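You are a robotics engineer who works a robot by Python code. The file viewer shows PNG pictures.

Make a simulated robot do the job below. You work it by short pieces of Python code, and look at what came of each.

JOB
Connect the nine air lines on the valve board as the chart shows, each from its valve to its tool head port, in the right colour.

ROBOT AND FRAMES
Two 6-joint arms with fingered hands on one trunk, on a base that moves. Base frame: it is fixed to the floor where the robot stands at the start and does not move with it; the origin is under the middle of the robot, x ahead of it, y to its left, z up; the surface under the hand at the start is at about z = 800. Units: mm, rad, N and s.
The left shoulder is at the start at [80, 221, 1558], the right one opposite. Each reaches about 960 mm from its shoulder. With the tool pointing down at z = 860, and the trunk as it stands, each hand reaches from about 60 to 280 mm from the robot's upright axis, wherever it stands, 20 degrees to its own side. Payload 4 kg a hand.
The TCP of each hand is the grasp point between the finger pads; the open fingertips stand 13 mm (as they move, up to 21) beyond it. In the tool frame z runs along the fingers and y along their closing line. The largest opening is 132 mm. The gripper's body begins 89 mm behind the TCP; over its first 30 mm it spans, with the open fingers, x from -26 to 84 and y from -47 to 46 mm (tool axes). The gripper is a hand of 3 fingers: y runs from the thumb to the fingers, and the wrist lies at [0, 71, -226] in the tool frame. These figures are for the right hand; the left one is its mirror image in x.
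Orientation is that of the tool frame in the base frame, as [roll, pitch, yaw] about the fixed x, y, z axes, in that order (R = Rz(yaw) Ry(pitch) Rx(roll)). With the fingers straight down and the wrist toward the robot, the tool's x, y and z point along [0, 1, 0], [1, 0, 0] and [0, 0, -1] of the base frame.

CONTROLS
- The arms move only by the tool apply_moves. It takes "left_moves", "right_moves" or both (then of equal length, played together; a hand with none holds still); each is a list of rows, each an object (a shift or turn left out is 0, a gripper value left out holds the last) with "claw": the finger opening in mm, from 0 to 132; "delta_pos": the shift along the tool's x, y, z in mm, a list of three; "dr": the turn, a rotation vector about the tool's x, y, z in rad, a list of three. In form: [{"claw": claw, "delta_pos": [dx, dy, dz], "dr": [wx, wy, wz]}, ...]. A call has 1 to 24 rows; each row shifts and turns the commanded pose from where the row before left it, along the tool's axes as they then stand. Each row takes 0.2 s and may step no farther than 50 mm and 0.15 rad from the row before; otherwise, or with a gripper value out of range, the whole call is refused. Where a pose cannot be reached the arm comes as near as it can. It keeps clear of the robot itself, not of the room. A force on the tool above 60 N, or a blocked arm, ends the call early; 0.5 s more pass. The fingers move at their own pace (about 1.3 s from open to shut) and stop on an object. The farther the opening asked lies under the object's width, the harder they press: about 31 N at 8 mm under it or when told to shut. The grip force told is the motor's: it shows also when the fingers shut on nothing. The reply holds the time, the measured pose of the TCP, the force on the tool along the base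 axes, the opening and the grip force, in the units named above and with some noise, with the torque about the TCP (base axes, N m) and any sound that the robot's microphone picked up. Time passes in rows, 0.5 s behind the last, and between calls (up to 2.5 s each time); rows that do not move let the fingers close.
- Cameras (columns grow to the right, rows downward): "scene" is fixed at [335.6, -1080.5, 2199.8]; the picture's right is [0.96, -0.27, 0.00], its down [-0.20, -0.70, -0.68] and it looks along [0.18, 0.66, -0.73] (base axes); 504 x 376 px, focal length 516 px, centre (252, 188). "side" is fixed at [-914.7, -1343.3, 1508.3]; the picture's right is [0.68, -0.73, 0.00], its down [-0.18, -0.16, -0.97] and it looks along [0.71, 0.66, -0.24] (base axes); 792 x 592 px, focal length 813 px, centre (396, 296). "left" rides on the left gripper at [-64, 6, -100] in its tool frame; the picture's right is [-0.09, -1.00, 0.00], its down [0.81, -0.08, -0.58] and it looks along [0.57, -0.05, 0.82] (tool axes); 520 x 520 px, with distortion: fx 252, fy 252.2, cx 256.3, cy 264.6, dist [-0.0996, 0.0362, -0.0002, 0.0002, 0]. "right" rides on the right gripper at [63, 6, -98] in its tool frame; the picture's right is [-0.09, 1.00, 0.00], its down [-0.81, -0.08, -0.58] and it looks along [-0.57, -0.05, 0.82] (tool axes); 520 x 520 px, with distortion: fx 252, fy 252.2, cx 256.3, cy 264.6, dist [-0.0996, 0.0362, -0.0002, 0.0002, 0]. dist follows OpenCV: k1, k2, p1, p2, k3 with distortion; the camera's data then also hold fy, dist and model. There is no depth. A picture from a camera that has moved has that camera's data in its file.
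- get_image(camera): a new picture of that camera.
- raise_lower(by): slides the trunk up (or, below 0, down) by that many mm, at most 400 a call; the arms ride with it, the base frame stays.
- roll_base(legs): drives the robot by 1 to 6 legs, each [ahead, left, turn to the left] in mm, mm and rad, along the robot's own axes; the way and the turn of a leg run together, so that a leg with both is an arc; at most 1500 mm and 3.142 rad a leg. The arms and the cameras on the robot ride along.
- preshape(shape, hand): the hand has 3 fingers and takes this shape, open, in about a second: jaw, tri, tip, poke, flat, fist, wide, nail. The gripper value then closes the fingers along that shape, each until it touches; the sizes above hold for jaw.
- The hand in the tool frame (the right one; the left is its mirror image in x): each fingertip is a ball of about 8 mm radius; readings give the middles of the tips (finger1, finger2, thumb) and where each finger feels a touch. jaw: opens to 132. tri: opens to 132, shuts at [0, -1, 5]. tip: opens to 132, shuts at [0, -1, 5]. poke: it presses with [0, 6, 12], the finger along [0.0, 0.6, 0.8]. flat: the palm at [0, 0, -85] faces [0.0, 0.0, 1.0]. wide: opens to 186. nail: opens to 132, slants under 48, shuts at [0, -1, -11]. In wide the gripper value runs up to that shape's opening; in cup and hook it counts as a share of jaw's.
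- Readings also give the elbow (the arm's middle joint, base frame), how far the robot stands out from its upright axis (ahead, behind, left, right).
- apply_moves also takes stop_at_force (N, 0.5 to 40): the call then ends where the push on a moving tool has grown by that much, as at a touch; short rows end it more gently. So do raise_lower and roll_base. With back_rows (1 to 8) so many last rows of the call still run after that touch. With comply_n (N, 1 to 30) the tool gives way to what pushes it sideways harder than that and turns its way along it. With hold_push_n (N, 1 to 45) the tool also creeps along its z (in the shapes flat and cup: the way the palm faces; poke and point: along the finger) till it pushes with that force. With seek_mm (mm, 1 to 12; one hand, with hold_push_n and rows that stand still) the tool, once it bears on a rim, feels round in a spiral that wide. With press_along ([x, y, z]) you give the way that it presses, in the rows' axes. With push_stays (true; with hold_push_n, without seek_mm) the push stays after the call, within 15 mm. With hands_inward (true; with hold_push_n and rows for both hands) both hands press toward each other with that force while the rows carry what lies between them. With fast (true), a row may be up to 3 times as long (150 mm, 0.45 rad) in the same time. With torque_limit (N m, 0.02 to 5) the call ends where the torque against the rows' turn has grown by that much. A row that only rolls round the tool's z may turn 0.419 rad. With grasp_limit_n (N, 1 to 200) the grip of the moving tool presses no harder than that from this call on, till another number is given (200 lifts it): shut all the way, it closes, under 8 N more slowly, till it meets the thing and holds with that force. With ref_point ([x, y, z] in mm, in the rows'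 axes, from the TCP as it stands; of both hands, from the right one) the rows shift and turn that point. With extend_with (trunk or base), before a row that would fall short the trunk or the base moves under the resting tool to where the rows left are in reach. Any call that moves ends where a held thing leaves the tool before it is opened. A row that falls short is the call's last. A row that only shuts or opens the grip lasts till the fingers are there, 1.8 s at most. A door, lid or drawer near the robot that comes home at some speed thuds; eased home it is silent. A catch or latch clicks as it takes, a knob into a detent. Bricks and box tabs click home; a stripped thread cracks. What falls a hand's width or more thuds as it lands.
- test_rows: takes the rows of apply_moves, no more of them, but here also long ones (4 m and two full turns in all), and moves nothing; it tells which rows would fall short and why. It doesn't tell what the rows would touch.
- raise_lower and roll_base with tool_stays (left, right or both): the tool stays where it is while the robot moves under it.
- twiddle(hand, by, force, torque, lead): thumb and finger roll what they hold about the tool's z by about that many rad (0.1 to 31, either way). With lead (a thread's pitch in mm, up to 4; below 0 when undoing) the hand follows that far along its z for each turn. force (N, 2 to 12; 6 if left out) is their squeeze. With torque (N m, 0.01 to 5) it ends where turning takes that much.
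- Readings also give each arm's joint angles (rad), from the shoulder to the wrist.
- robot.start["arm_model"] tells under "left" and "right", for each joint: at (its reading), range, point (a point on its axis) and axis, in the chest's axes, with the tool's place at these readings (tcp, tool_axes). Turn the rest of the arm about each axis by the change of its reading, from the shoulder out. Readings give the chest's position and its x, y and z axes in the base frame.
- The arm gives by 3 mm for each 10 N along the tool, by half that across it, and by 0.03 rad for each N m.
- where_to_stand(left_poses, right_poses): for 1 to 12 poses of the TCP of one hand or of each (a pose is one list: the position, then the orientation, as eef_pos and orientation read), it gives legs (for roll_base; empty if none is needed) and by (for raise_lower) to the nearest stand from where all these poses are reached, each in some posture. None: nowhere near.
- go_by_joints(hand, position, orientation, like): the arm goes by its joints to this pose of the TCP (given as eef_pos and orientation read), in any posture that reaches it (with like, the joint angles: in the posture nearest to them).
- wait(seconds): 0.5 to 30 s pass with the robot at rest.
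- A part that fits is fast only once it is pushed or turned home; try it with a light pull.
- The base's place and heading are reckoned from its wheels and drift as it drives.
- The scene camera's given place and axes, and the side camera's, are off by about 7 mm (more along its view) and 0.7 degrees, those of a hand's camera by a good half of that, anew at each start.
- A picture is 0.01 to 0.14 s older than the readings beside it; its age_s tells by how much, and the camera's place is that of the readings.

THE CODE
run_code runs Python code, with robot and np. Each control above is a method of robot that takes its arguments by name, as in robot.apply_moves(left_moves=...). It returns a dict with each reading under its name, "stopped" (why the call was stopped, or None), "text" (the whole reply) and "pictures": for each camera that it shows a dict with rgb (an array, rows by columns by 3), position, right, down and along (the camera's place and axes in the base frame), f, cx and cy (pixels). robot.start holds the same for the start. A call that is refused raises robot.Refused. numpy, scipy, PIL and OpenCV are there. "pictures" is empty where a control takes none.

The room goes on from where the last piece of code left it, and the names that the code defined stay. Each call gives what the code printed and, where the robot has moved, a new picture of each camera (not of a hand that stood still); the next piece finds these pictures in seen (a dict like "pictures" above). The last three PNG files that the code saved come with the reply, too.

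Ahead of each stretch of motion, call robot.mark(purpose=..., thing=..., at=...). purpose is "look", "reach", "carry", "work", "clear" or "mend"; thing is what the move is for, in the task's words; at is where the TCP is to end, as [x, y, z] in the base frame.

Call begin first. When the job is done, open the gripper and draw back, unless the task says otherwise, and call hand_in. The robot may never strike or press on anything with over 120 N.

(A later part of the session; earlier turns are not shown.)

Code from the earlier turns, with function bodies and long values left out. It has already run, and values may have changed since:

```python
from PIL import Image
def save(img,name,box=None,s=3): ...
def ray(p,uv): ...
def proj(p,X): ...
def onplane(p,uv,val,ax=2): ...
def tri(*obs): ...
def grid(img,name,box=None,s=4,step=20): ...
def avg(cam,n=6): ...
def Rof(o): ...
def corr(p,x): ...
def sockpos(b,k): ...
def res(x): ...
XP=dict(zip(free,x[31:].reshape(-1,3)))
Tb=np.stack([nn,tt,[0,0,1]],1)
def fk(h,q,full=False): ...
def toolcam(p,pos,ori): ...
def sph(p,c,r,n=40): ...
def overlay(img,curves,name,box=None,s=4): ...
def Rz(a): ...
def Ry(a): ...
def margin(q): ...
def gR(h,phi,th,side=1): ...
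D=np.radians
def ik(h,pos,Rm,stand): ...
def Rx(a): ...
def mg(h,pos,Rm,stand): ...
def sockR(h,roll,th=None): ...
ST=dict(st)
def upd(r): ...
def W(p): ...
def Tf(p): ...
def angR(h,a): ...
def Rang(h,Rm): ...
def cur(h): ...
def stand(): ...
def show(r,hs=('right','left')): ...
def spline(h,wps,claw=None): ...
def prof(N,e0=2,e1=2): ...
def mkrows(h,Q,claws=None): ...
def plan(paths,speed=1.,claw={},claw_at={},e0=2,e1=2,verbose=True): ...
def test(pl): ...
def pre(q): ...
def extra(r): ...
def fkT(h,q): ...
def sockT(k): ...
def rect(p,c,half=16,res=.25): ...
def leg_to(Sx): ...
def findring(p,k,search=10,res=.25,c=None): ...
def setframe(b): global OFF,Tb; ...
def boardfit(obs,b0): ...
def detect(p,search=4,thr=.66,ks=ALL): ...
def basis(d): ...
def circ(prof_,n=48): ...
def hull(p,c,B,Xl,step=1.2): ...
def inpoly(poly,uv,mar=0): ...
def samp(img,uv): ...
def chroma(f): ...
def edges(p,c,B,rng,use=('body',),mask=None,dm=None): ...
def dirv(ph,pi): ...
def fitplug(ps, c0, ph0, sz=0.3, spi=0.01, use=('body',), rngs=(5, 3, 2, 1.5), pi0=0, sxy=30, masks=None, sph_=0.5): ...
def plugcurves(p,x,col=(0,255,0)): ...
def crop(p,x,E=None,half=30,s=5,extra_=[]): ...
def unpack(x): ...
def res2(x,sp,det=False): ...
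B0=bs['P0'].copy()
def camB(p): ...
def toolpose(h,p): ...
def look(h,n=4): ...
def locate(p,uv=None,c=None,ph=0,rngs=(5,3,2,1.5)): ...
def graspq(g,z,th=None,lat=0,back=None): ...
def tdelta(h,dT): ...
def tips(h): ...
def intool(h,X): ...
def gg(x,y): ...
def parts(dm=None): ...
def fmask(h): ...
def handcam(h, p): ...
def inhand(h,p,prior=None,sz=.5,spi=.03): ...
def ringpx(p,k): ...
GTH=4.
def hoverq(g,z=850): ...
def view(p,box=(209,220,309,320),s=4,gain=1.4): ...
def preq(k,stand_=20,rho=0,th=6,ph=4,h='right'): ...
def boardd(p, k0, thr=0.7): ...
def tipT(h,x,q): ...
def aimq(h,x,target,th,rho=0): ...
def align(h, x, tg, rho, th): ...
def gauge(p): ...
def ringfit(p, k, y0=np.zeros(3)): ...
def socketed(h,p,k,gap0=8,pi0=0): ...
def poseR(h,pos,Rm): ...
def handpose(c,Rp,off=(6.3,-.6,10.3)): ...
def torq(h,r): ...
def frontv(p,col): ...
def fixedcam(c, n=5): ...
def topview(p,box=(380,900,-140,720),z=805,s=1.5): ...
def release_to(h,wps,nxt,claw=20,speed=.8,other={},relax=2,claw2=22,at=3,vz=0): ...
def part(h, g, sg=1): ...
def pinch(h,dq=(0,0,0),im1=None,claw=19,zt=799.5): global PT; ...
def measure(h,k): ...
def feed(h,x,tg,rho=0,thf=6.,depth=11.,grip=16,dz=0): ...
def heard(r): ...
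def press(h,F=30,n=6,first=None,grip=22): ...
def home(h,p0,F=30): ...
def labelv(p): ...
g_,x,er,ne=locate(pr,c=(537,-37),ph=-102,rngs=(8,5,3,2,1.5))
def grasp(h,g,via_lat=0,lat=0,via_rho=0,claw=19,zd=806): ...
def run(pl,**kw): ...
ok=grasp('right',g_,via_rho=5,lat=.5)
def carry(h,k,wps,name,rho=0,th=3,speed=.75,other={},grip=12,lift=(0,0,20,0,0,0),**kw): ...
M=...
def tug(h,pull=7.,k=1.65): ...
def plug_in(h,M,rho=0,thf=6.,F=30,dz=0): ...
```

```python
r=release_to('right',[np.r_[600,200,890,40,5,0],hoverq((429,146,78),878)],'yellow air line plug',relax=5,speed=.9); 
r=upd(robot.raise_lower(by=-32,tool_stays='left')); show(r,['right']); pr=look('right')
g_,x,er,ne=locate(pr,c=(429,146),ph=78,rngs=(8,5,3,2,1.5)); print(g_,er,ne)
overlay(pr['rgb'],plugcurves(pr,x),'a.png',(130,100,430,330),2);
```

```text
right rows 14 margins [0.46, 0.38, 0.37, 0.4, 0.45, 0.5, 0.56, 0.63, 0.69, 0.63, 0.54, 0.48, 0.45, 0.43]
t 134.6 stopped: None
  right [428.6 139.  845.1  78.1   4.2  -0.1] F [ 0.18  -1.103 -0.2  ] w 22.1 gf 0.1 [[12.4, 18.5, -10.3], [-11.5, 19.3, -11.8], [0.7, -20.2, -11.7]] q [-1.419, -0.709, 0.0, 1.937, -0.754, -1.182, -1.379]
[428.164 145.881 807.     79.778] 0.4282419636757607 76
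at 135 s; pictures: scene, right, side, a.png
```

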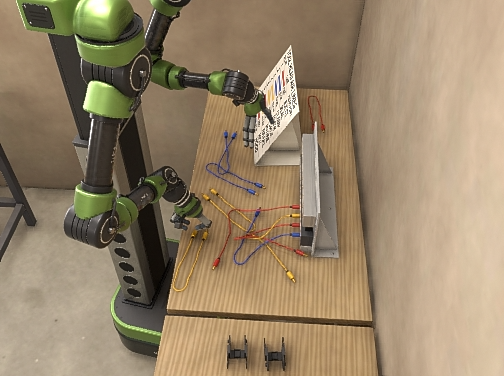

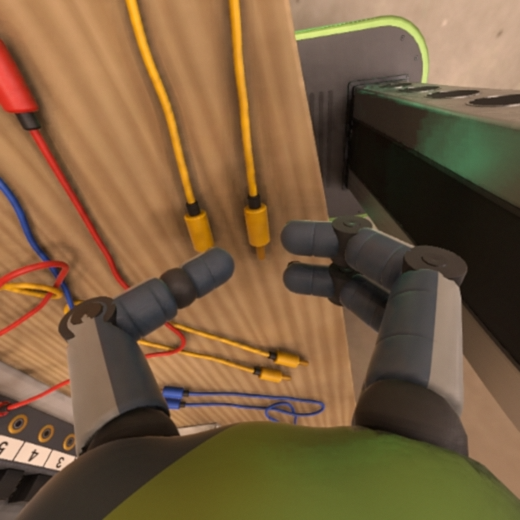

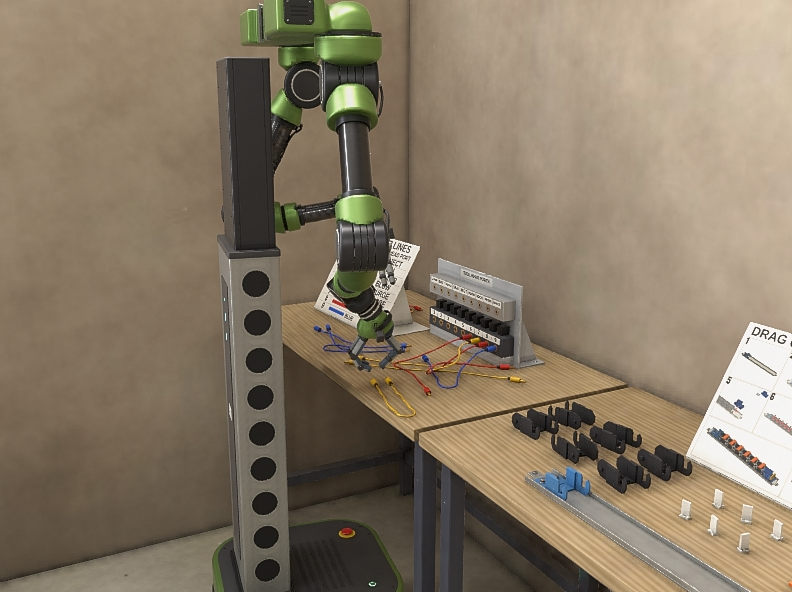

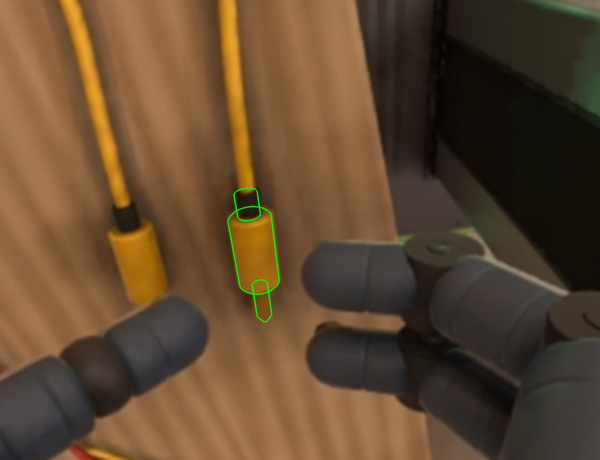

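```python
ok=grasp('right',g_,lat=.5); print(ok)
if ok: M=carry('right','v5',[np.r_[490,215,868,55,4,0],np.r_[680,285,866,8,3,2]],'yellow air line plug to valve 5',speed=.8)
```

```text
down [429.2 137.9 805.7  79.5   4.1  -0.1] plug [430.  144.3 807.   79. ] 0.46 88 fix [-1.1 -0.5  0. ] F [0.1 0.4 0.6] None
stand z 798.2 F [-1.8, 0.1, 5.2] [[15.8, 13.1, -2.7], None, [5.5, -16.5, -1.7]]
shut [428.2 138.5 797.9  79.6   4.2  -0.1] w 8.4 gf 7.4 F [1.0, 0.3, 1.8] [[12.7, 10.6, -11.2], [-11.8, 11.9, -10.9], [-0.6, -12.7, -12.3]] [[11.9, 5.7, -9.2], [-10.3, 5.3, -10.2], [0.6, -6.3, -9.0]] None
True
right rows 17 margins [0.48, 0.46, 0.48, 0.52, 0.55, 0.54, 0.47, 0.42, 0.37, 0.32, 0.28, 0.25, 0.23, 0.23, 0.26, 0.3, 0.33]
w 7.7 gf 11.8 F [0.0, -1.2, -0.7] None
pose [722.9 291.7 841.6   4.    3.   -0.1] plug in hand [ 7.1 -0.6  8.5] [-4.  -3.6] 0.15 59 board [-1.1 -0.  -1. ] {'v4': 0.87, 'v5': 0.88} tip-socket [-23.6  -0.4   1.1]
at 144 s; pictures: scene, right, side, a.png
```

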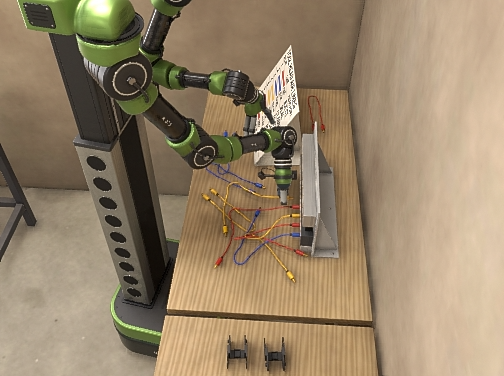

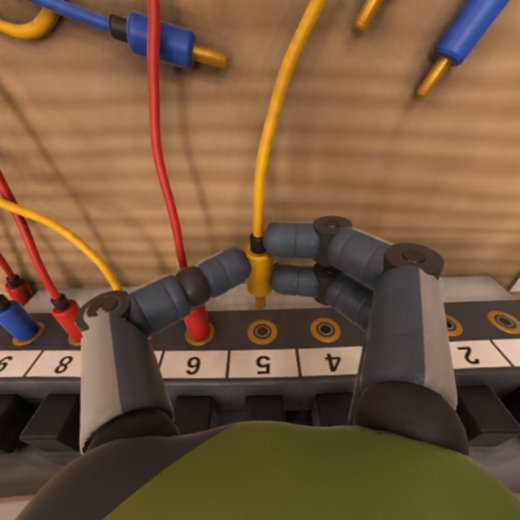

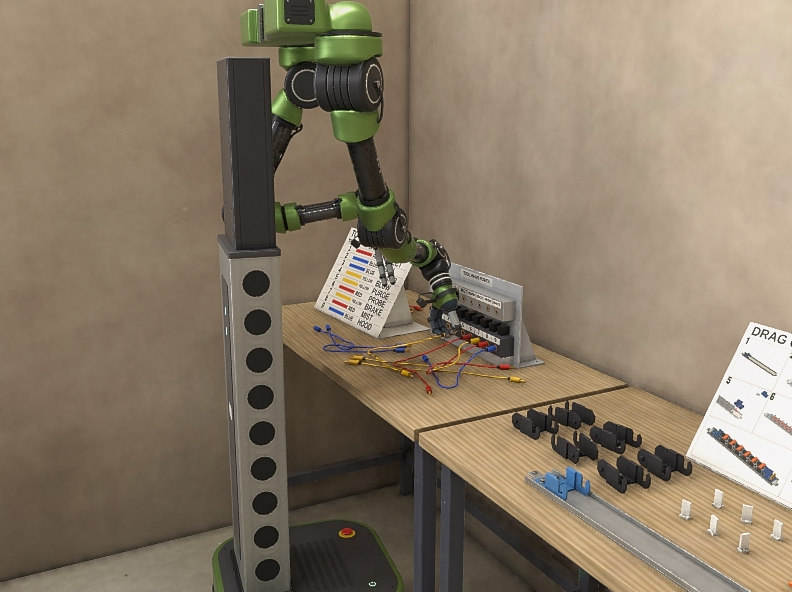

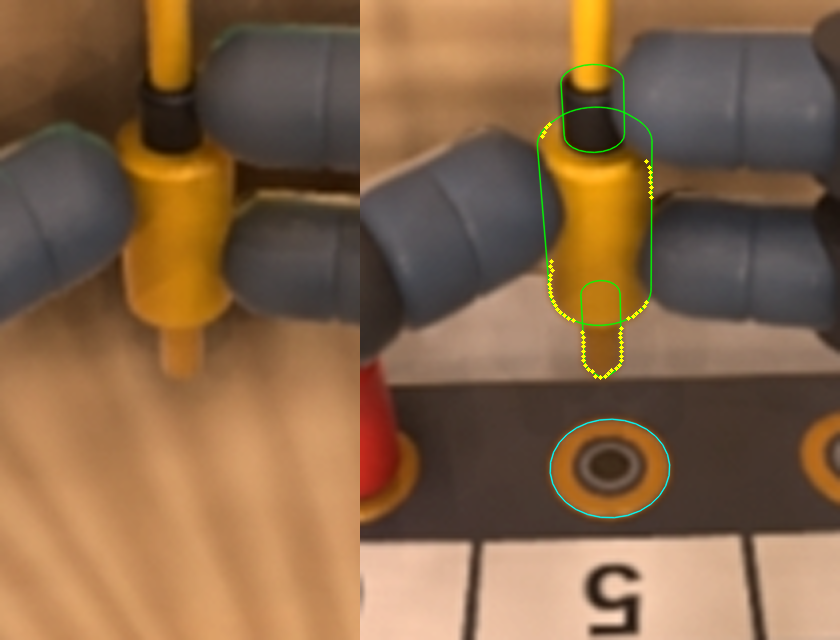

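```python
r=plug_in('right',M)
Image.fromarray(topview(fixedcam('scene'),s=1.3)).save('b.png')
pl_=look('left'); Image.fromarray(topview(pl_,(400,780,200,560),805,2.2)).save('c.png')
```

```text
fed [756.4 292.4 838.9   4.1   5.7  -0.8] aim [758.  292.1 840.1   4.    6.   -0.4] F [-10.2   0.2   2.2] [ 0.   -0.16  0.02] w 7.3 gf 15.9 [[11.9, 4.9, -10.1], [-10.9, 5.6, -9.5], [0.2, -6.4, -10.3]] None
depth 10.3 label 317.3 []
CHECK
at 147 s; pictures: scene, right, side, a.png, b.png, c.png
```

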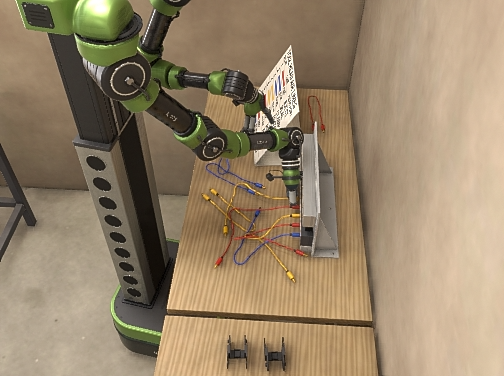

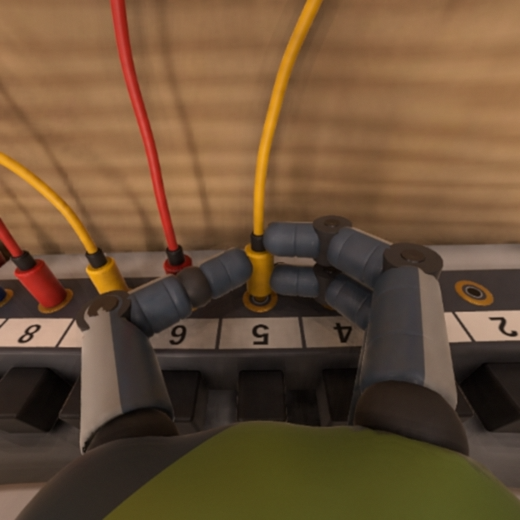

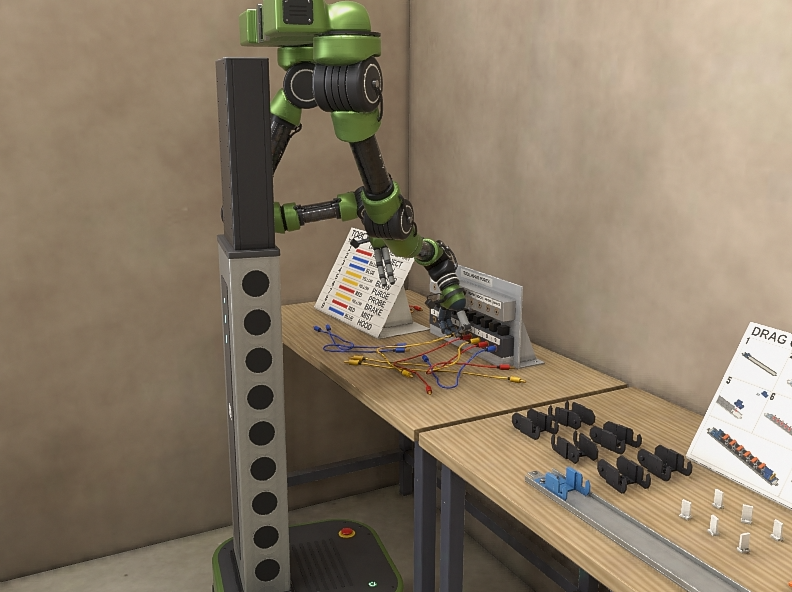

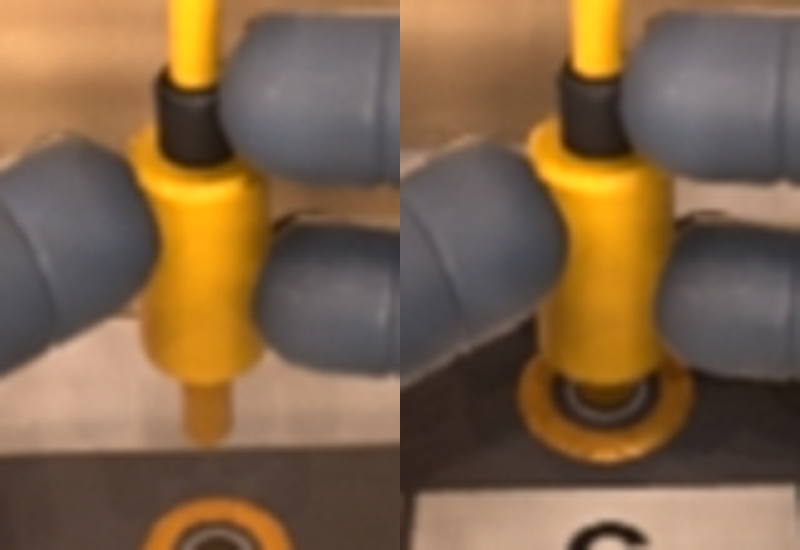

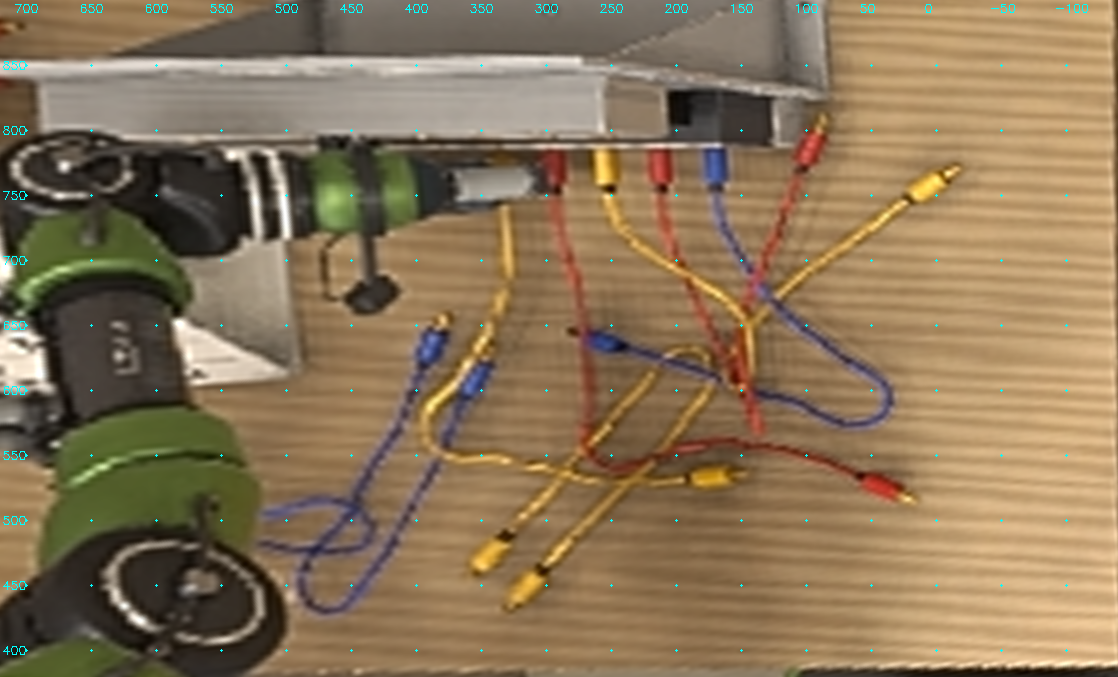

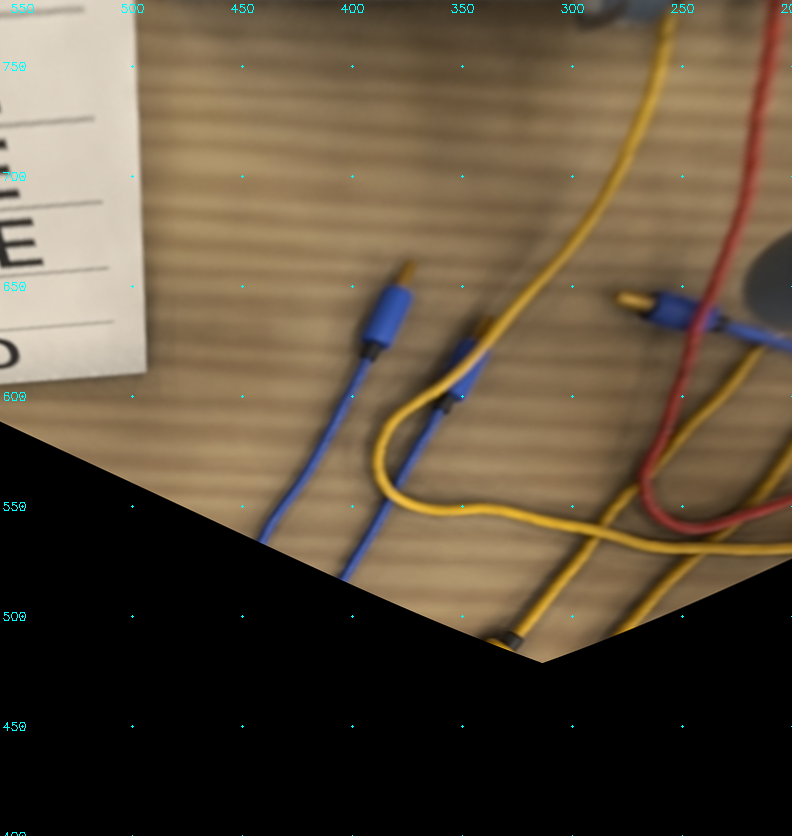

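```python
def plug_in(h,M,rho=0,thf=6.,F=30,dz=0):
    r,p=feed(h,M[0],M[1],rho=rho,thf=thf,dz=dz); Ft=Tb.T@np.array(r[h+'_wrist_force']); adv=cur(h)[0]-(M[1][0]-M[0][0]-28.6)
    print('depth',round(adv,1),'label',round(labelv(p),1),heard(r))
    if r['stopped'] or (Ft[0]<-8.5 and adv<9) or np.abs(Ft[1:]).max()>4 or adv<5.5 or r[h+'_grip_width']<6.6:
        Image.fromarray(np.hstack([view(q_,(219,220,299,330),5,1.5) for q_ in(M[2],p)])).save('a.png'); print('CHECK'); return r
    return home(h,p,F)
r=home('right',look('right'))
```

```text
pressed [766.1 291.5 839.6   4.2   5.5  -0.9] F [-28.1   0.9   6.1] [ 0.   -0.31  0.05] w 7.8 gf 21.6 [[9.4, 6.6, -8.9], [-10.2, 7.0, -9.8], [0.2, -4.7, -11.6]] None ['heard: snap'] label 307.8
tug 21.3 [761.7 292.5 839.8   3.7   6.   -0.4] moved -4.4 F [ 7.3 -1.1  3.9] w 7.8 gf 21.5 None [] label 310.3
at 149 s; pictures: scene, right, side, a.png
```

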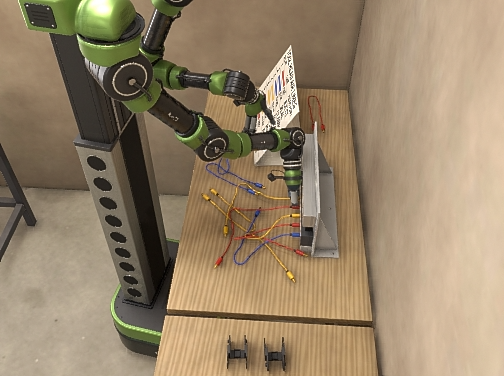

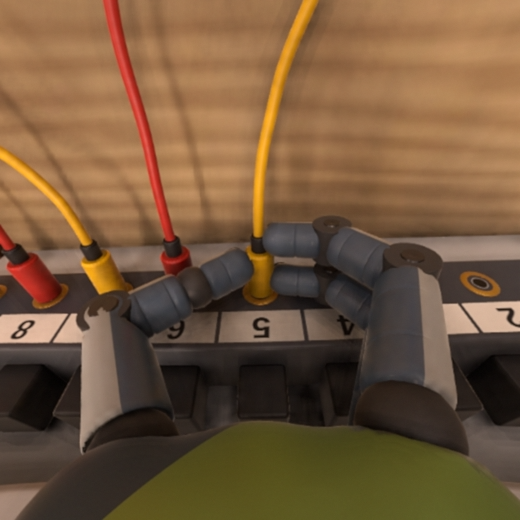

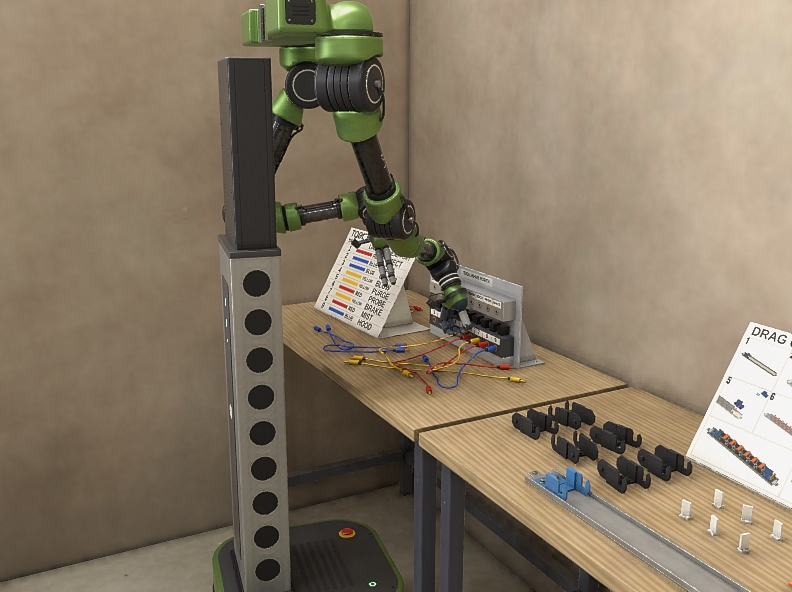

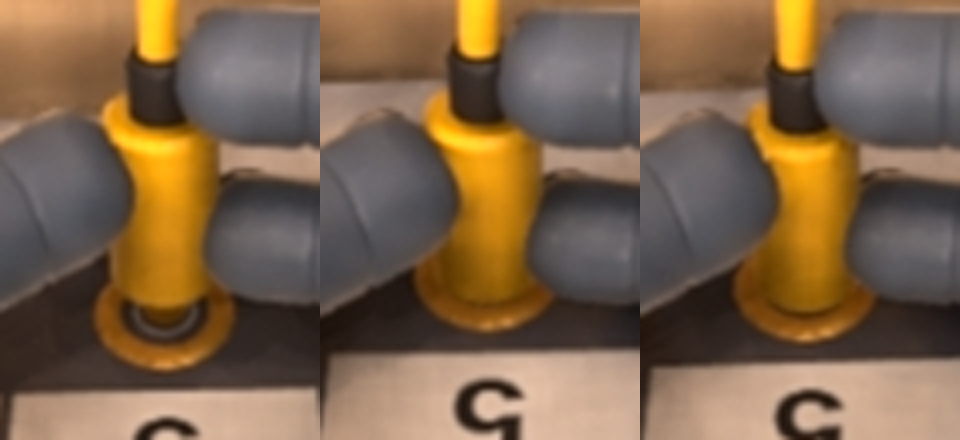

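```python
def caps(h,q,s=None):
    s=s or stand(); Rm=angR(h,q[3:]); sol=[v for v in ik(h,q[:3],Rm,s) if v[5]<0]
    if not sol: return None
    T,A,pts,ax=fk(h,sol[0],True); Rb=Rz(s[2]); g=lambda p: Rb@(p+[7.5,0,-2])+[s[0],s[1],s[3]]
    t=lambda p: q[:3]+Rm@np.array(p,float); sx=1 if h=='right' else -1
    sh,el,fa,wr=g(pts[1]),g(pts[2]),g(pts[3]),g(pts[4]); a2=Rb@ax[2]; a5=Rb@ax[4]
    return [('upper',sh,el,50),('elbow',el-a2*35,el+a2*35,62),('fore',fa,wr,45),('fore0',el,fa,50),('wrist',wr-a5*22,wr+a5*22,50),('neck',wr,t([0,0,-141]),36),('body',t([0,-20,-112]),t([0,20,-115]),30),
      ('cam',t([20*sx,6,-110]),t([68*sx,6,-106]),17),('f',t([0,35,-100]),t([0,54,-50]),22),('f2',t([0,54,-50]),t([0,22,-12]),19),('th',t([0,-35,-100]),t([0,-58,-52]),13),('th2',t([0,-58,-52]),t([0,-20,-12]),10)]
def capts(cs,n=7): return [(nm,a+np.outer(np.linspace(0,1,n if np.linalg.norm(b-a)<130 else 16),b-a),r) for nm,a,b,r in cs]
def armgap(qr,ql,s=None):
    A=capts(caps('right',qr,s));B=capts(caps('left',ql,s))
    return min((round(np.linalg.norm(a[:,None]-b[None],axis=2).min()-ra-rb),na,nb) for na,a,ra in A for nb,b,rb in B)
CH=np.array([XP[k]@Rz(B0[2]) for k in('cBR','cBL','cTL','cTR')]); CH[:,2]-=2
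def dchart(P):
    o=CH[0];u=CH[1]-o;v=CH[3]-o; a=np.clip((P-o)@u/(u@u),0,1); b=np.clip((P-o)@v/(v@v),0,1); return np.linalg.norm(P-(o+np.outer(a,u)+np.outer(b,v)),axis=1)-2
def dbox(P,lo,hi): return np.linalg.norm(np.maximum(np.maximum(np.array(lo)-P,P-np.array(hi)),0),axis=1)
def envgap(h,q,s=None):
    cs=caps(h,q,s)
    if cs is None: return (-999,'ik','')
    o=[]
    for nm,P,r in capts(cs):
        o+=[(round(dchart(P).min()-r),nm,'chart'),(round(dbox(P,(783,99,800),(835,486,986)).min()-r),nm,'blocks'),(round(dbox(P,(822,80,800),(836,504,1026)).min()-r),nm,'plate'),(round((1005-P[:,0]).min()-r),nm,'wall'),(round((1020-P[:,1]).min()-r),nm,'lwall')]
    return min(o)
robot.mark(purpose='reach',thing='yellow air line plug',at=W([482,333,848]).tolist())
r=upd(robot.preshape(shape='nail',hand='left')); look('left',1); look('right',1)
c=cur('right'); PR=np.array([590,30,930,35,10,0.])
paths={'right':[c+[-7,0,22,0,0,0],np.r_[690,190,900,12,7,0],PR],'left':[np.r_[610,470,985,0,12,-3],np.r_[540,410,925,70,8,-8],hoverq((477,338,138),848)]}
pl=plan(paths,speed=.95); print([armgap(a,b) for a,b in zip(pl['right'][0],pl['left'][0])][::2]); print([envgap('left',b) for b in pl['left'][0]][:10])
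```

```text
right rows 24 margins [0.38, 0.34, 0.29, 0.26, 0.25, 0.24, 0.24, 0.25, 0.26, 0.27, 0.29, 0.31, 0.33, 0.36, 0.4, 0.44, 0.48, 0.53, 0.58, 0.54, 0.51, 0.48, 0.47, 0.46]
left rows 24 margins [0.22, 0.23, 0.24, 0.25, 0.2, 0.11, 0.02, -0.05, -0.11, -0.16, -0.19, -0.2, -0.2, -0.18, -0.14, -0.1, -0.04, 0.03, 0.11, 0.19, 0.29, 0.39, 0.46, 0.5]
[(57, 'wrist', 'f'), (53, 'wrist', 'f'), (55, 'wrist', 'f'), (59, 'wrist', 'wrist'), (47, 'wrist', 'wrist'), (41, 'wrist', 'wrist'), (42, 'wrist', 'wrist'), (53, 'wrist', 'wrist'), (73, 'wrist', 'wrist'), (103, 'wrist', 'wrist'), (141, 'wrist', 'wrist'), (176, 'f', 'cam')]
[(66, 'th2', 'chart'), (69, 'th2', 'chart'), (75, 'th2', 'chart'), (81, 'th2', 'chart'), (87, 'th2', 'chart'), (93, 'th2', 'chart'), (97, 'f2', 'chart'), (101, 'f2', 'chart'), (105, 'f2', 'chart'), (109, 'f2', 'chart')]
at 150 s; pictures: scene, side
```

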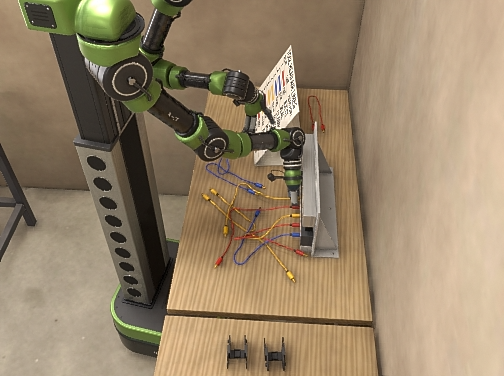

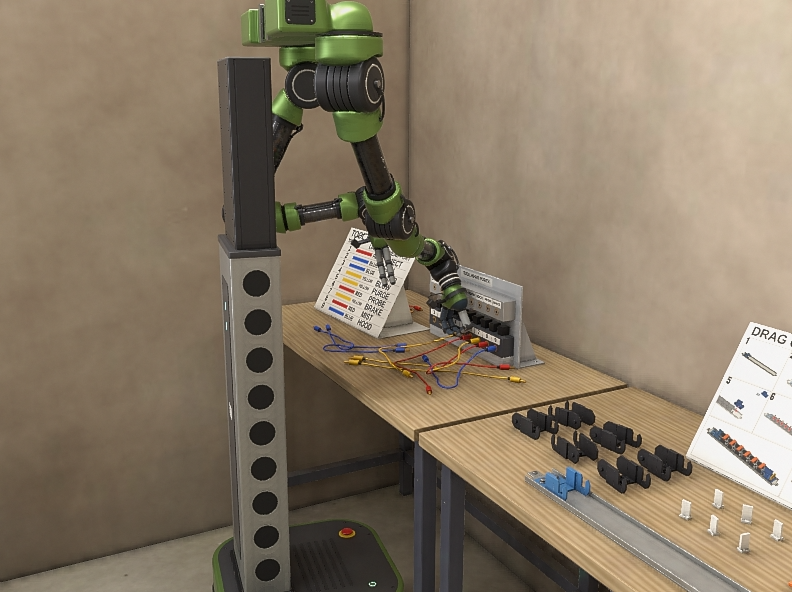

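```python
paths['left']=[np.r_[610,470,965,0,12,-12],np.r_[540,410,895,70,8,-24],hoverq((477,338,138),848)]
pl=plan(paths,speed=.97); g=[armgap(a,b) for a,b in zip(pl['right'][0],pl['left'][0])]; print(min(g))
ml=min(mg('left',q[:3],angR('left',q[3:]),stand()) for q in pl['left'][0])
if ml>.08 and min(g)[0]>25:
    robot.mark(purpose='clear',thing='yellow air line plug',at=W(PR[:3]).tolist())
    r=upd(robot.apply_moves(right_moves=[{'delta_pos':tdelta('right',[4,0,1.5])},{'claw':20}])); look('right',1)
    robot.mark(purpose='reach',thing='yellow air line plug',at=W(paths['left'][-1][:3]).tolist())
    r=run(plan(paths,speed=.97,claw={'left':22,'right':22},claw_at={'left':2,'right':4},verbose=False)); show(r); pl_=look('left')
    g_,x,er,ne=locate(pl_,c=(477,338),ph=138,rngs=(8,5,3,2,1.5)); print(g_,er,ne)
    overlay(pl_['rgb'],plugcurves(pl_,x)+tips('left'),'a.png',(130,100,430,330),2.5)
```

```text
right rows 24 margins [0.38, 0.34, 0.29, 0.26, 0.25, 0.24, 0.24, 0.25, 0.26, 0.27, 0.29, 0.31, 0.33, 0.36, 0.4, 0.44, 0.48, 0.53, 0.58, 0.54, 0.51, 0.48, 0.47, 0.46]
left rows 24 margins [0.23, 0.24, 0.25, 0.27, 0.29, 0.3, 0.32, 0.28, 0.26, 0.24, 0.24, 0.24, 0.24, 0.26, 0.27, 0.28, 0.29, 0.31, 0.34, 0.37, 0.41, 0.45, 0.49, 0.5]
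(56, 'wrist', 'f')
t 157.8 stopped: None
  right [591.4  30.8 929.1  35.1  10.1   0.2] F [-0.8    0.458  0.7  ] w 21.8 gf 0.1 [[11.5, 17.6, -11.8], [-11.6, 18.6, -10.7], [0.1, -19.2, -12.3]] q [-0.265, -0.508, 0.0, 2.094, -0.571, -1.133, -1.901]
  left [480.  332.3 848.  137.9   3.9  -0.2] F [ 0.377  0.134 -0.3  ] w 21.3 gf 0.0 [[-12.5, 17.7, -11.1], [11.5, 18.3, -11.1], [0.1, -19.9, -12.2]] q [-0.501, -0.511, 0.0, 1.868, 0.689, -1.497, 1.429]
[478.357 340.421 806.998 138.438] 0.17552087526352697 79
at 158 s; pictures: scene, right, left, side, a.png
```

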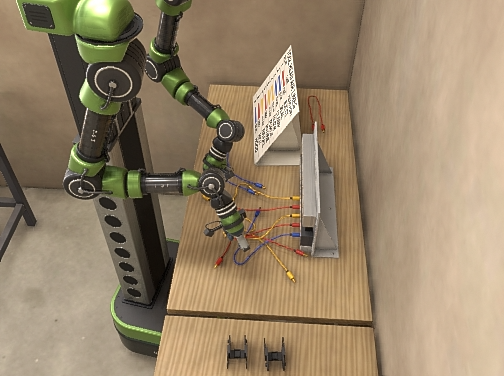

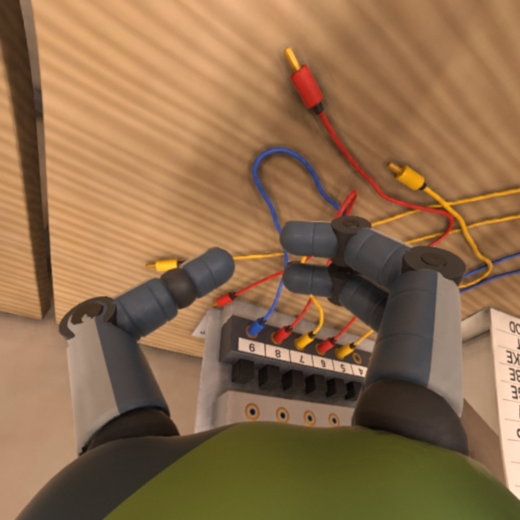

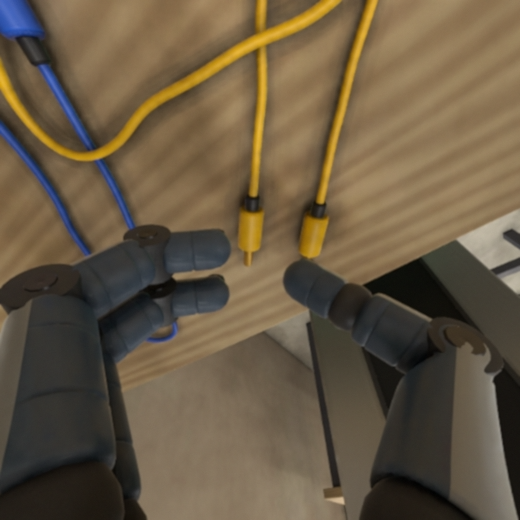

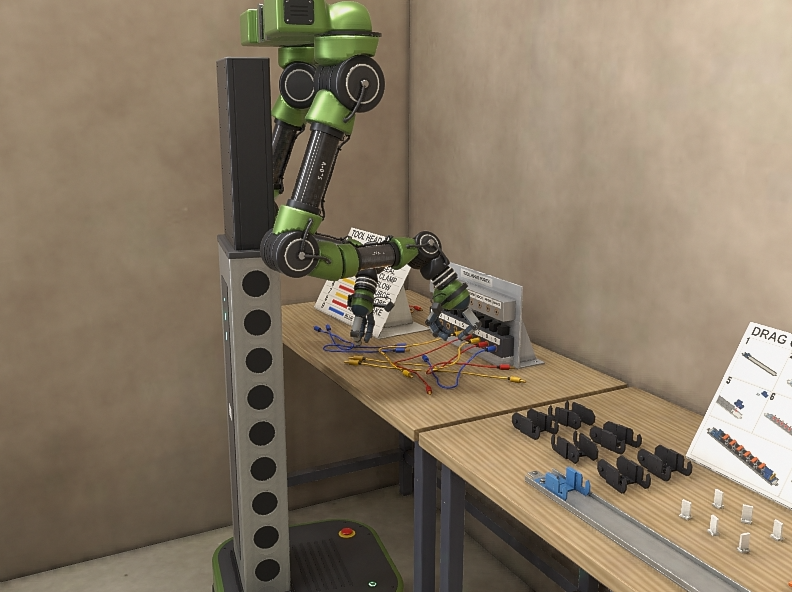

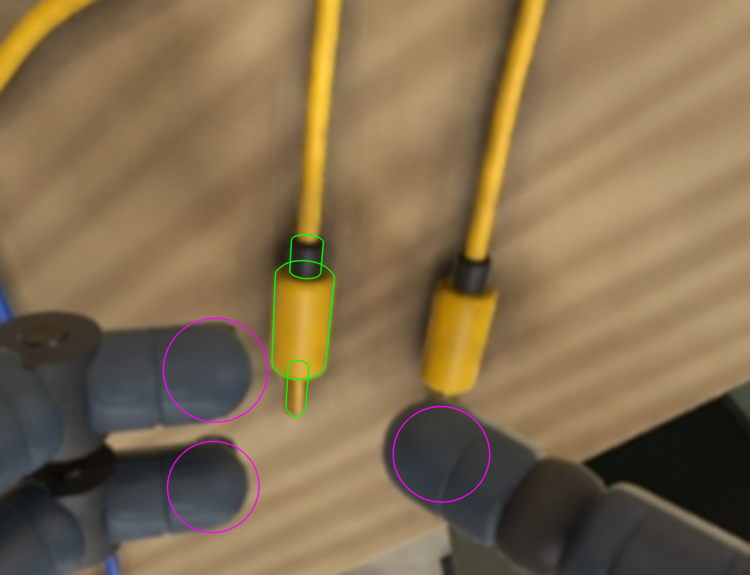

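```python
ok=grasp('left',g_,lat=1.2); print(ok)
for wps in([np.r_[440,372,900,125,4,-12],np.r_[425,385,1010,95,4,-40],np.r_[560,370,985,30,4,-30],np.r_[690,335,880,-2,3,-12]],):
    c=cur('left'); pl=plan({'left':[c+[0,0,20,0,0,0]]+wps+[preq('v4',rho=-10,th=3,h='left')]},speed=.9,e0=4,e1=3); print(min(armgap(cur('right'),b) for b in pl['left'][0]),min(envgap('left',b) for b in pl['left'][0]))
```

```text
down [482.8 331.7 808.3 138.3   4.3   0.1] plug [477.4 340.5 807.  138.3] 0.19 93 fix [-0.8  3.1  0. ] F [-0.3  0.9 -0.9] None
stand z 797.5 F [0.8, 0.5, 5.3] [[-15.8, 12.7, -2.9], None, [-4.9, -16.7, -2.4]]
shut [482.7 334.9 796.8 138.5   4.2   0. ] w 9.4 gf 7.9 F [0.4, 0.2, 1.6] [[-12.0, 11.5, -10.7], [12.0, 13.3, -10.8], [0.2, -12.6, -12.9]] [[-11.9, 4.7, -9.6], [11.4, 7.1, -9.6], [0.7, -6.8, -9.8]] None
True
left rows 28 margins [0.58, 0.54, 0.52, 0.51, 0.45, 0.36, 0.29, 0.24, 0.2, 0.1, -0.0, -0.02, 0.02, 0.11, 0.1, 0.1, 0.11, 0.13, 0.16, 0.18, 0.14, 0.12, 0.12, 0.15, 0.22, 0.28, 0.33, 0.35]
(162, 'wrist', 'wrist') (26, 'neck', 'blocks')
at 162 s; pictures: scene, left, side, a.png
```

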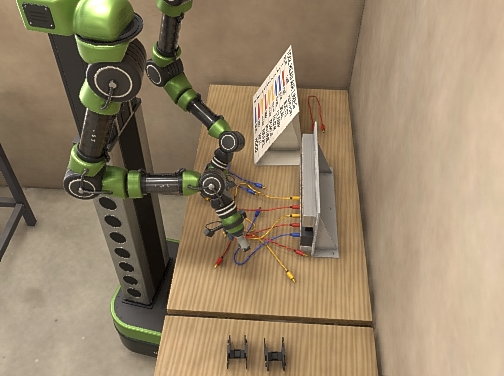

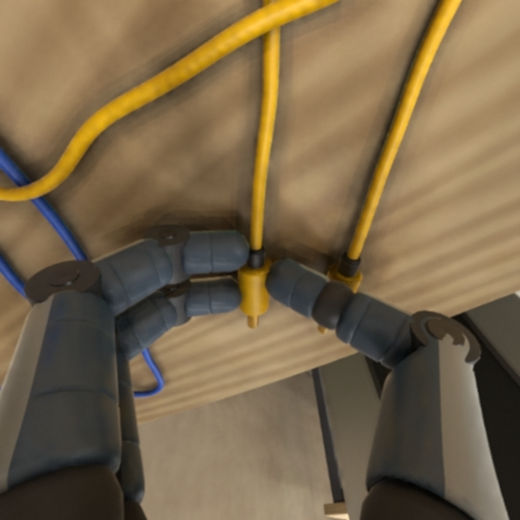

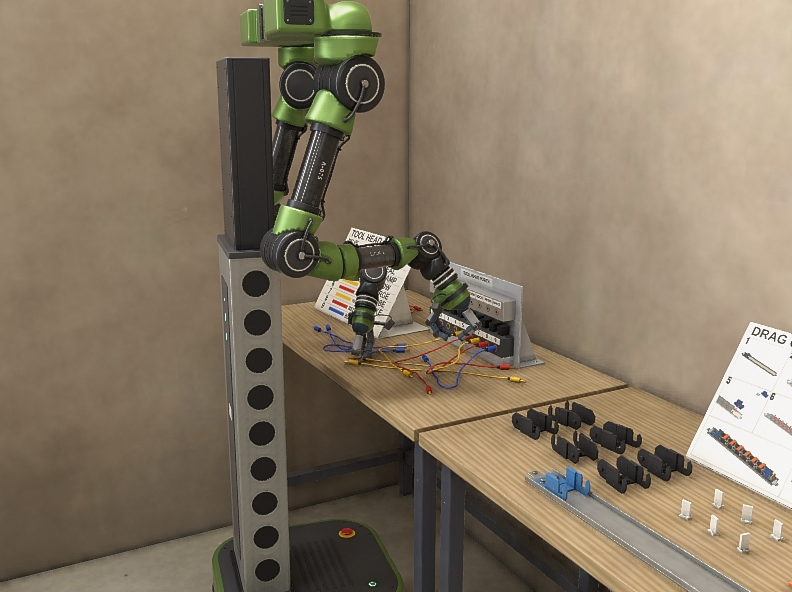

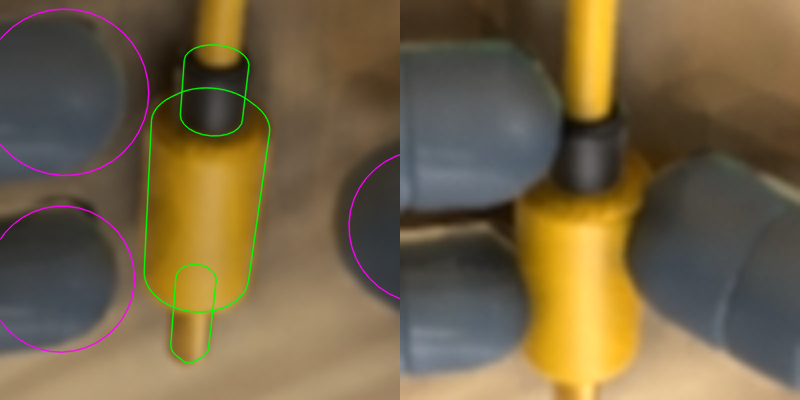

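```python
x,er,qc,pts=inhand('left',PT,prior=np.array([7.,1,8.8,D(4),D(-4)]),sz=.15,spi=.02); print(x[:3],np.degrees(x[3:]),er)
for wps in([np.r_[440,372,890,125,4,-10],np.r_[430,360,990,100,4,-28],np.r_[560,350,975,40,4,-32],np.r_[690,333,875,0,3,-14]],[np.r_[435,372,880,128,4,-8],np.r_[400,350,975,105,4,-22],np.r_[560,340,970,42,4,-33],np.r_[690,333,875,0,3,-14]]):
    c=cur('left'); pl=plan({'left':[c+[0,0,20,0,0,0]]+wps+[preq('v4',rho=-10,th=3,h='left')]},speed=.95,e0=3,e1=2)
    for q in pl['left'][0][6:16:2]: print(q.round(),[v for v in ik('left',q[:3],angR('left',q[3:]),stand()) if v[5]<0][0].round(2))
```

```text
[ 6.621 -1.567  8.851] [ 3.304 -2.377] 0.28778426146591674
left rows 25 margins [0.57, 0.53, 0.51, 0.5, 0.42, 0.32, 0.25, 0.2, 0.19, 0.18, 0.18, 0.18, 0.18, 0.19, 0.2, 0.2, 0.21, 0.19, 0.18, 0.17, 0.18, 0.21, 0.27, 0.33, 0.35]
[432. 366. 964. 111.   4. -22.] [-1.25 -0.68  0.    2.32  0.31 -1.62  1.85]
[430. 359. 990.  98.   4. -28.] [-1.47 -0.66  0.    2.38  0.21 -1.73  1.85]
[450. 357. 988.  83.   4. -30.] [-1.41 -0.69  0.    2.38  0.17 -1.76  1.53]
[483. 355. 985.  68.   4. -31.] [-1.18 -0.73  0.    2.39  0.1  -1.79  1.03]
[523. 353. 981.  53.   4. -32.] [-0.83 -0.72  0.    2.37  0.   -1.8   0.41]
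left rows 24 margins [0.57, 0.53, 0.52, 0.47, 0.38, 0.28, 0.23, 0.23, 0.24, 0.23, 0.23, 0.23, 0.22, 0.23, 0.23, 0.23, 0.21, 0.18, 0.17, 0.18, 0.21, 0.27, 0.32, 0.35]
[401. 352. 971. 109.   4. -21.] [-1.43 -0.65  0.    2.33  0.34 -1.61  1.99]
[411. 347. 975.  94.   4. -25.] [-1.51 -0.63  0.    2.33  0.27 -1.7   1.83]
[447. 345. 974.  79.   4. -29.] [-1.4  -0.66  0.    2.33  0.19 -1.76  1.44]
[493. 343. 973.  64.   4. -31.] [-1.12 -0.7   0.    2.34  0.08 -1.78  0.89]
[542. 341. 971.  48.   4. -33.] [-0.74 -0.68  0.    2.32 -0.03 -1.78  0.22]
at 162 s; pictures: none, as the robot has not moved
```

```python
VB={'right':(219,220,299,330),'left':(215,235,295,345)}
def labelv(p,h=None):
    h=h or HCUR; v0=298 if h=='right' else 316; u0=246 if h=='right' else 240
    g=p['rgb'][v0:v0+36,u0:u0+28].astype(float).mean((1,2)); d=np.gradient(g); i=2+d[2:-2].argmax(); w=np.clip(d[i-2:i+3],0,None); return v0+i-2+(w@np.arange(5))/(w.sum()+1e-9)
def measure(h,k):
    global HCUR; HCUR=h
    p=look(h); sg=1 if h=='right' else -1
    x,er,qc,pts=inhand(h,p,prior=np.array([7.,-1 if sg>0 else -1.5,8.5 if sg>0 else 8.8,D(-4*sg),D(-2.5)]),sz=.15,spi=.02)
    y,dd=boardd(p,k); c=cur(h); tip=tipT(h,x,c); tg=sockT(k)+y
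    print('pose',c.round(1),'plug in hand',x[:3].round(1),np.degrees(x[3:]).round(1),round(er,2),len(pts),'board',y.round(1),{k:float(v) for k,v in dd.items()},'tip-socket',(tip-tg).round(1))
    ring=proj(p,np.array([W(tg+[0,9.5*np.cos(a),9.5*np.sin(a)]) for a in np.linspace(0,6.29,30)])); o=0 if sg>0 else 15
    Image.fromarray(np.hstack([view(PT,(215,215+o,305,375+o),3,1.3),overlay(np.clip(p['rgb']*1.3,0,255).astype(np.uint8),plugcurves(qc,x)+pts+[(ring,(0,255,255))],None,(200,215+o,320,375+o),3)])).save('a.png')
    return x,tg,p
def home(h,p0,F=30):
    r,p1=press(h,F); ims=[p0,p1]
    if heard(r): r,p2=tug(h); ims.append(p2)
    Image.fromarray(np.hstack([view(q_,VB[h],3,1.5) for q_ in ims])).save('a.png'); return r
def plug_in(h,M,rho=0,thf=6.,F=30,dz=0):
    r,p=feed(h,M[0],M[1],rho=rho,thf=thf,dz=dz); Ft=Tb.T@np.array(r[h+'_wrist_force']); adv=cur(h)[0]-(M[1][0]-M[0][0]-28.6)
    print('depth',round(adv,1),'label',round(labelv(p),1),heard(r))
    if r['stopped'] or (Ft[0]<-8.5 and adv<9) or np.abs(Ft[1:]).max()>4 or adv<5.5 or r[h+'_grip_width']<6.6:
        Image.fromarray(np.hstack([view(q_,VB[h],5,1.5) for q_ in(M[2],p)])).save('a.png'); print('CHECK'); return r
    return home(h,p,F)
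def carry(h,k,wps,name,rho=0,th=3,speed=.75,other={},grip=12,lift=(0,0,20,0,0,0),e0=4,e1=3,**kw):
    c=cur(h); q=preq(k,rho=rho,th=th,h=h)
    robot.mark(purpose='carry',thing=name,at=W(q[:3]+[37,0,0]).tolist())
    r=run(plan({h:[c+np.array(lift)]+list(wps)+[q],**other},speed=speed,e0=e0,e1=e1,**kw),grasp_limit_n=grip); print('w',r[h+'_grip_width'],'gf',r[h+'_gripper_force'],'F',r[h+'_wrist_force'],r['stopped'])
    return measure(h,k) if not r['stopped'] else None
M=carry('left','v4',wps,'yellow air line plug to valve 4',rho=-10,speed=.95,e0=3,e1=2)
```

```text
left rows 24 margins [0.57, 0.53, 0.52, 0.47, 0.38, 0.28, 0.23, 0.23, 0.24, 0.23, 0.23, 0.23, 0.22, 0.23, 0.23, 0.23, 0.21, 0.18, 0.17, 0.18, 0.21, 0.27, 0.32, 0.35]
w 7.8 gf 11.9 F [-0.4, 0.6, 0.2] None
pose [727.1 332.1 842.5  -3.9   2.8 -10.1] plug in hand [ 6.1 -1.5  8.8] [3.8 3. ] 0.27 74 board [-0.7  0.9  0.9] {'v3': 0.92, 'v4': 0.92} tip-socket [-21.   -0.8   3.4]
at 170 s; pictures: scene, left, side, a.png
```

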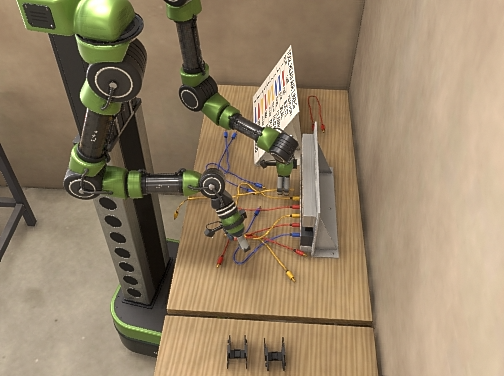

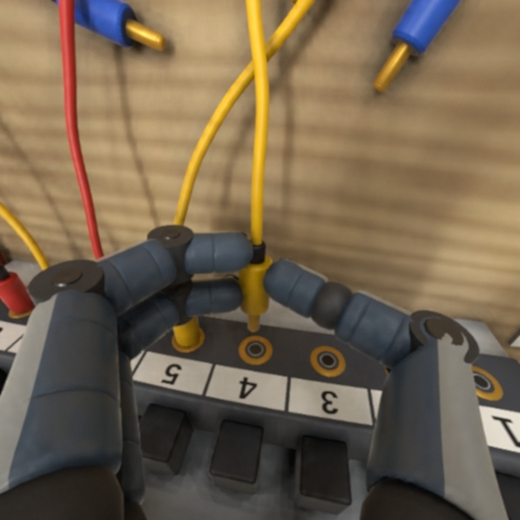

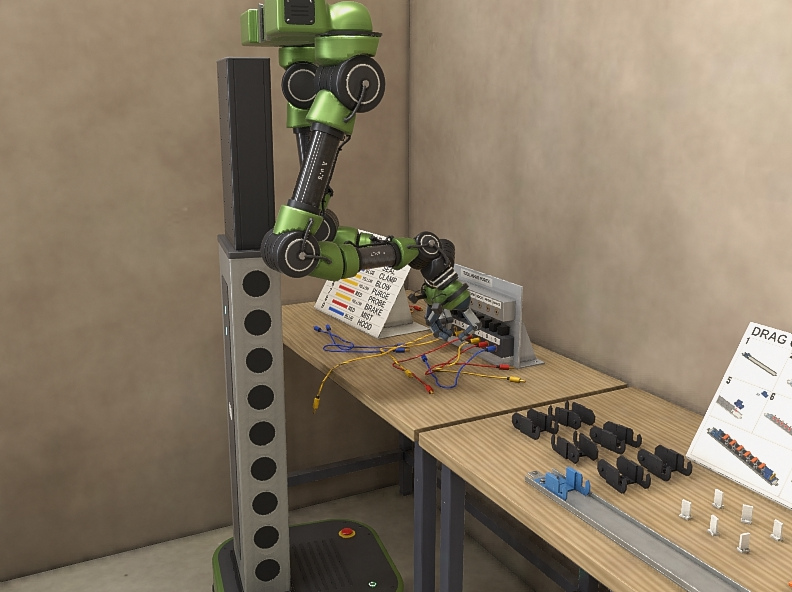

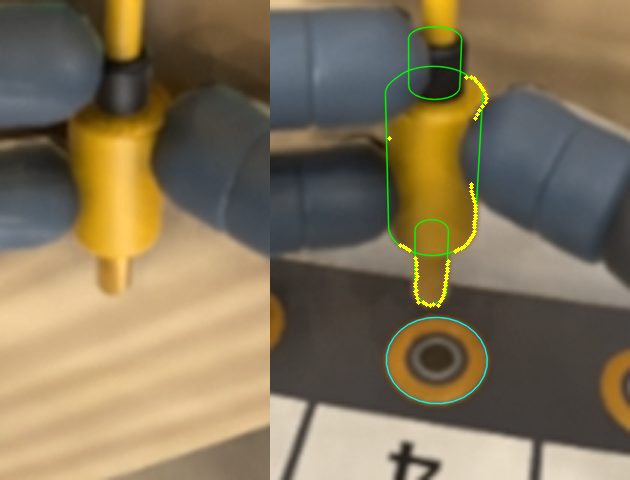

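```python
def feed2(h,x,tg,rho,th1,th2,depth=10.,grip=13):
    c=cur(h); q1=align(h,x,tg+[-4,0,0],rho,th1)
    x2=x.copy(); x2[4]=-D(th2); x2[2]+=(x2[4]-x[4])*(x[0]+4); qf=align(h,x2,tg+[depth,0,0],rho,th2)
    Q=[c+(q1-c)*np.array([a]+[b]*5) for a,b in((.2,.35),(.48,.75),(.76,1),(1,1))]
    Q+=[q1+[d_,0,0,0,0,0] for d_ in(2.5,5)]; qa=Q[-1]; Q+=[qa+(qf-qa)*np.array([a]+[min(1,a*1.4)]*5) for a in(.25,.5,.75,1)]
    robot.mark(purpose='work',thing='air line plug into its socket',at=W(qf[:3]+[5,0,0]).tolist())
    r=upd(robot.apply_moves(**{h+'_moves':mkrows(h,Q)},stop_at_force=9,grasp_limit_n=grip)); F=Tb.T@np.array(r[h+'_wrist_force']); p=look(h)
    print('fed',cur(h).round(1),'aim',q1.round(1),qf.round(1),'F',F.round(1),torq(h,r),'w',r[h+'_grip_width'],'gf',r[h+'_gripper_force'],r.get(h+'_touch'),r['stopped'],'depth',cur(h)[0]-(tg[0]-x[0]-28.6))
    return r,p
r,p=feed2('left',M[0],M[1],-10,0,2.5); Image.fromarray(np.hstack([view(q_,VB['left'],5,1.5) for q_ in(M[2],p)])).save('a.png')
```

```text
fed [755.3 334.5 841.   -3.8   3.2  -9.8] aim [743.7 333.1 840.4  -3.8   0.7 -10. ] [758.  333.5 842.6  -3.8   3.2  -9.8] F [-4.5 -1.4  1.3] [ 0.02 -0.03  0.  ] w 7.1 gf 12.6 [[-10.7, 3.9, -9.6], [11.3, 6.4, -8.0], [-0.4, -4.4, -10.4]] None depth 7.701342017743627
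at 172 s; pictures: scene, left, side, a.png
```

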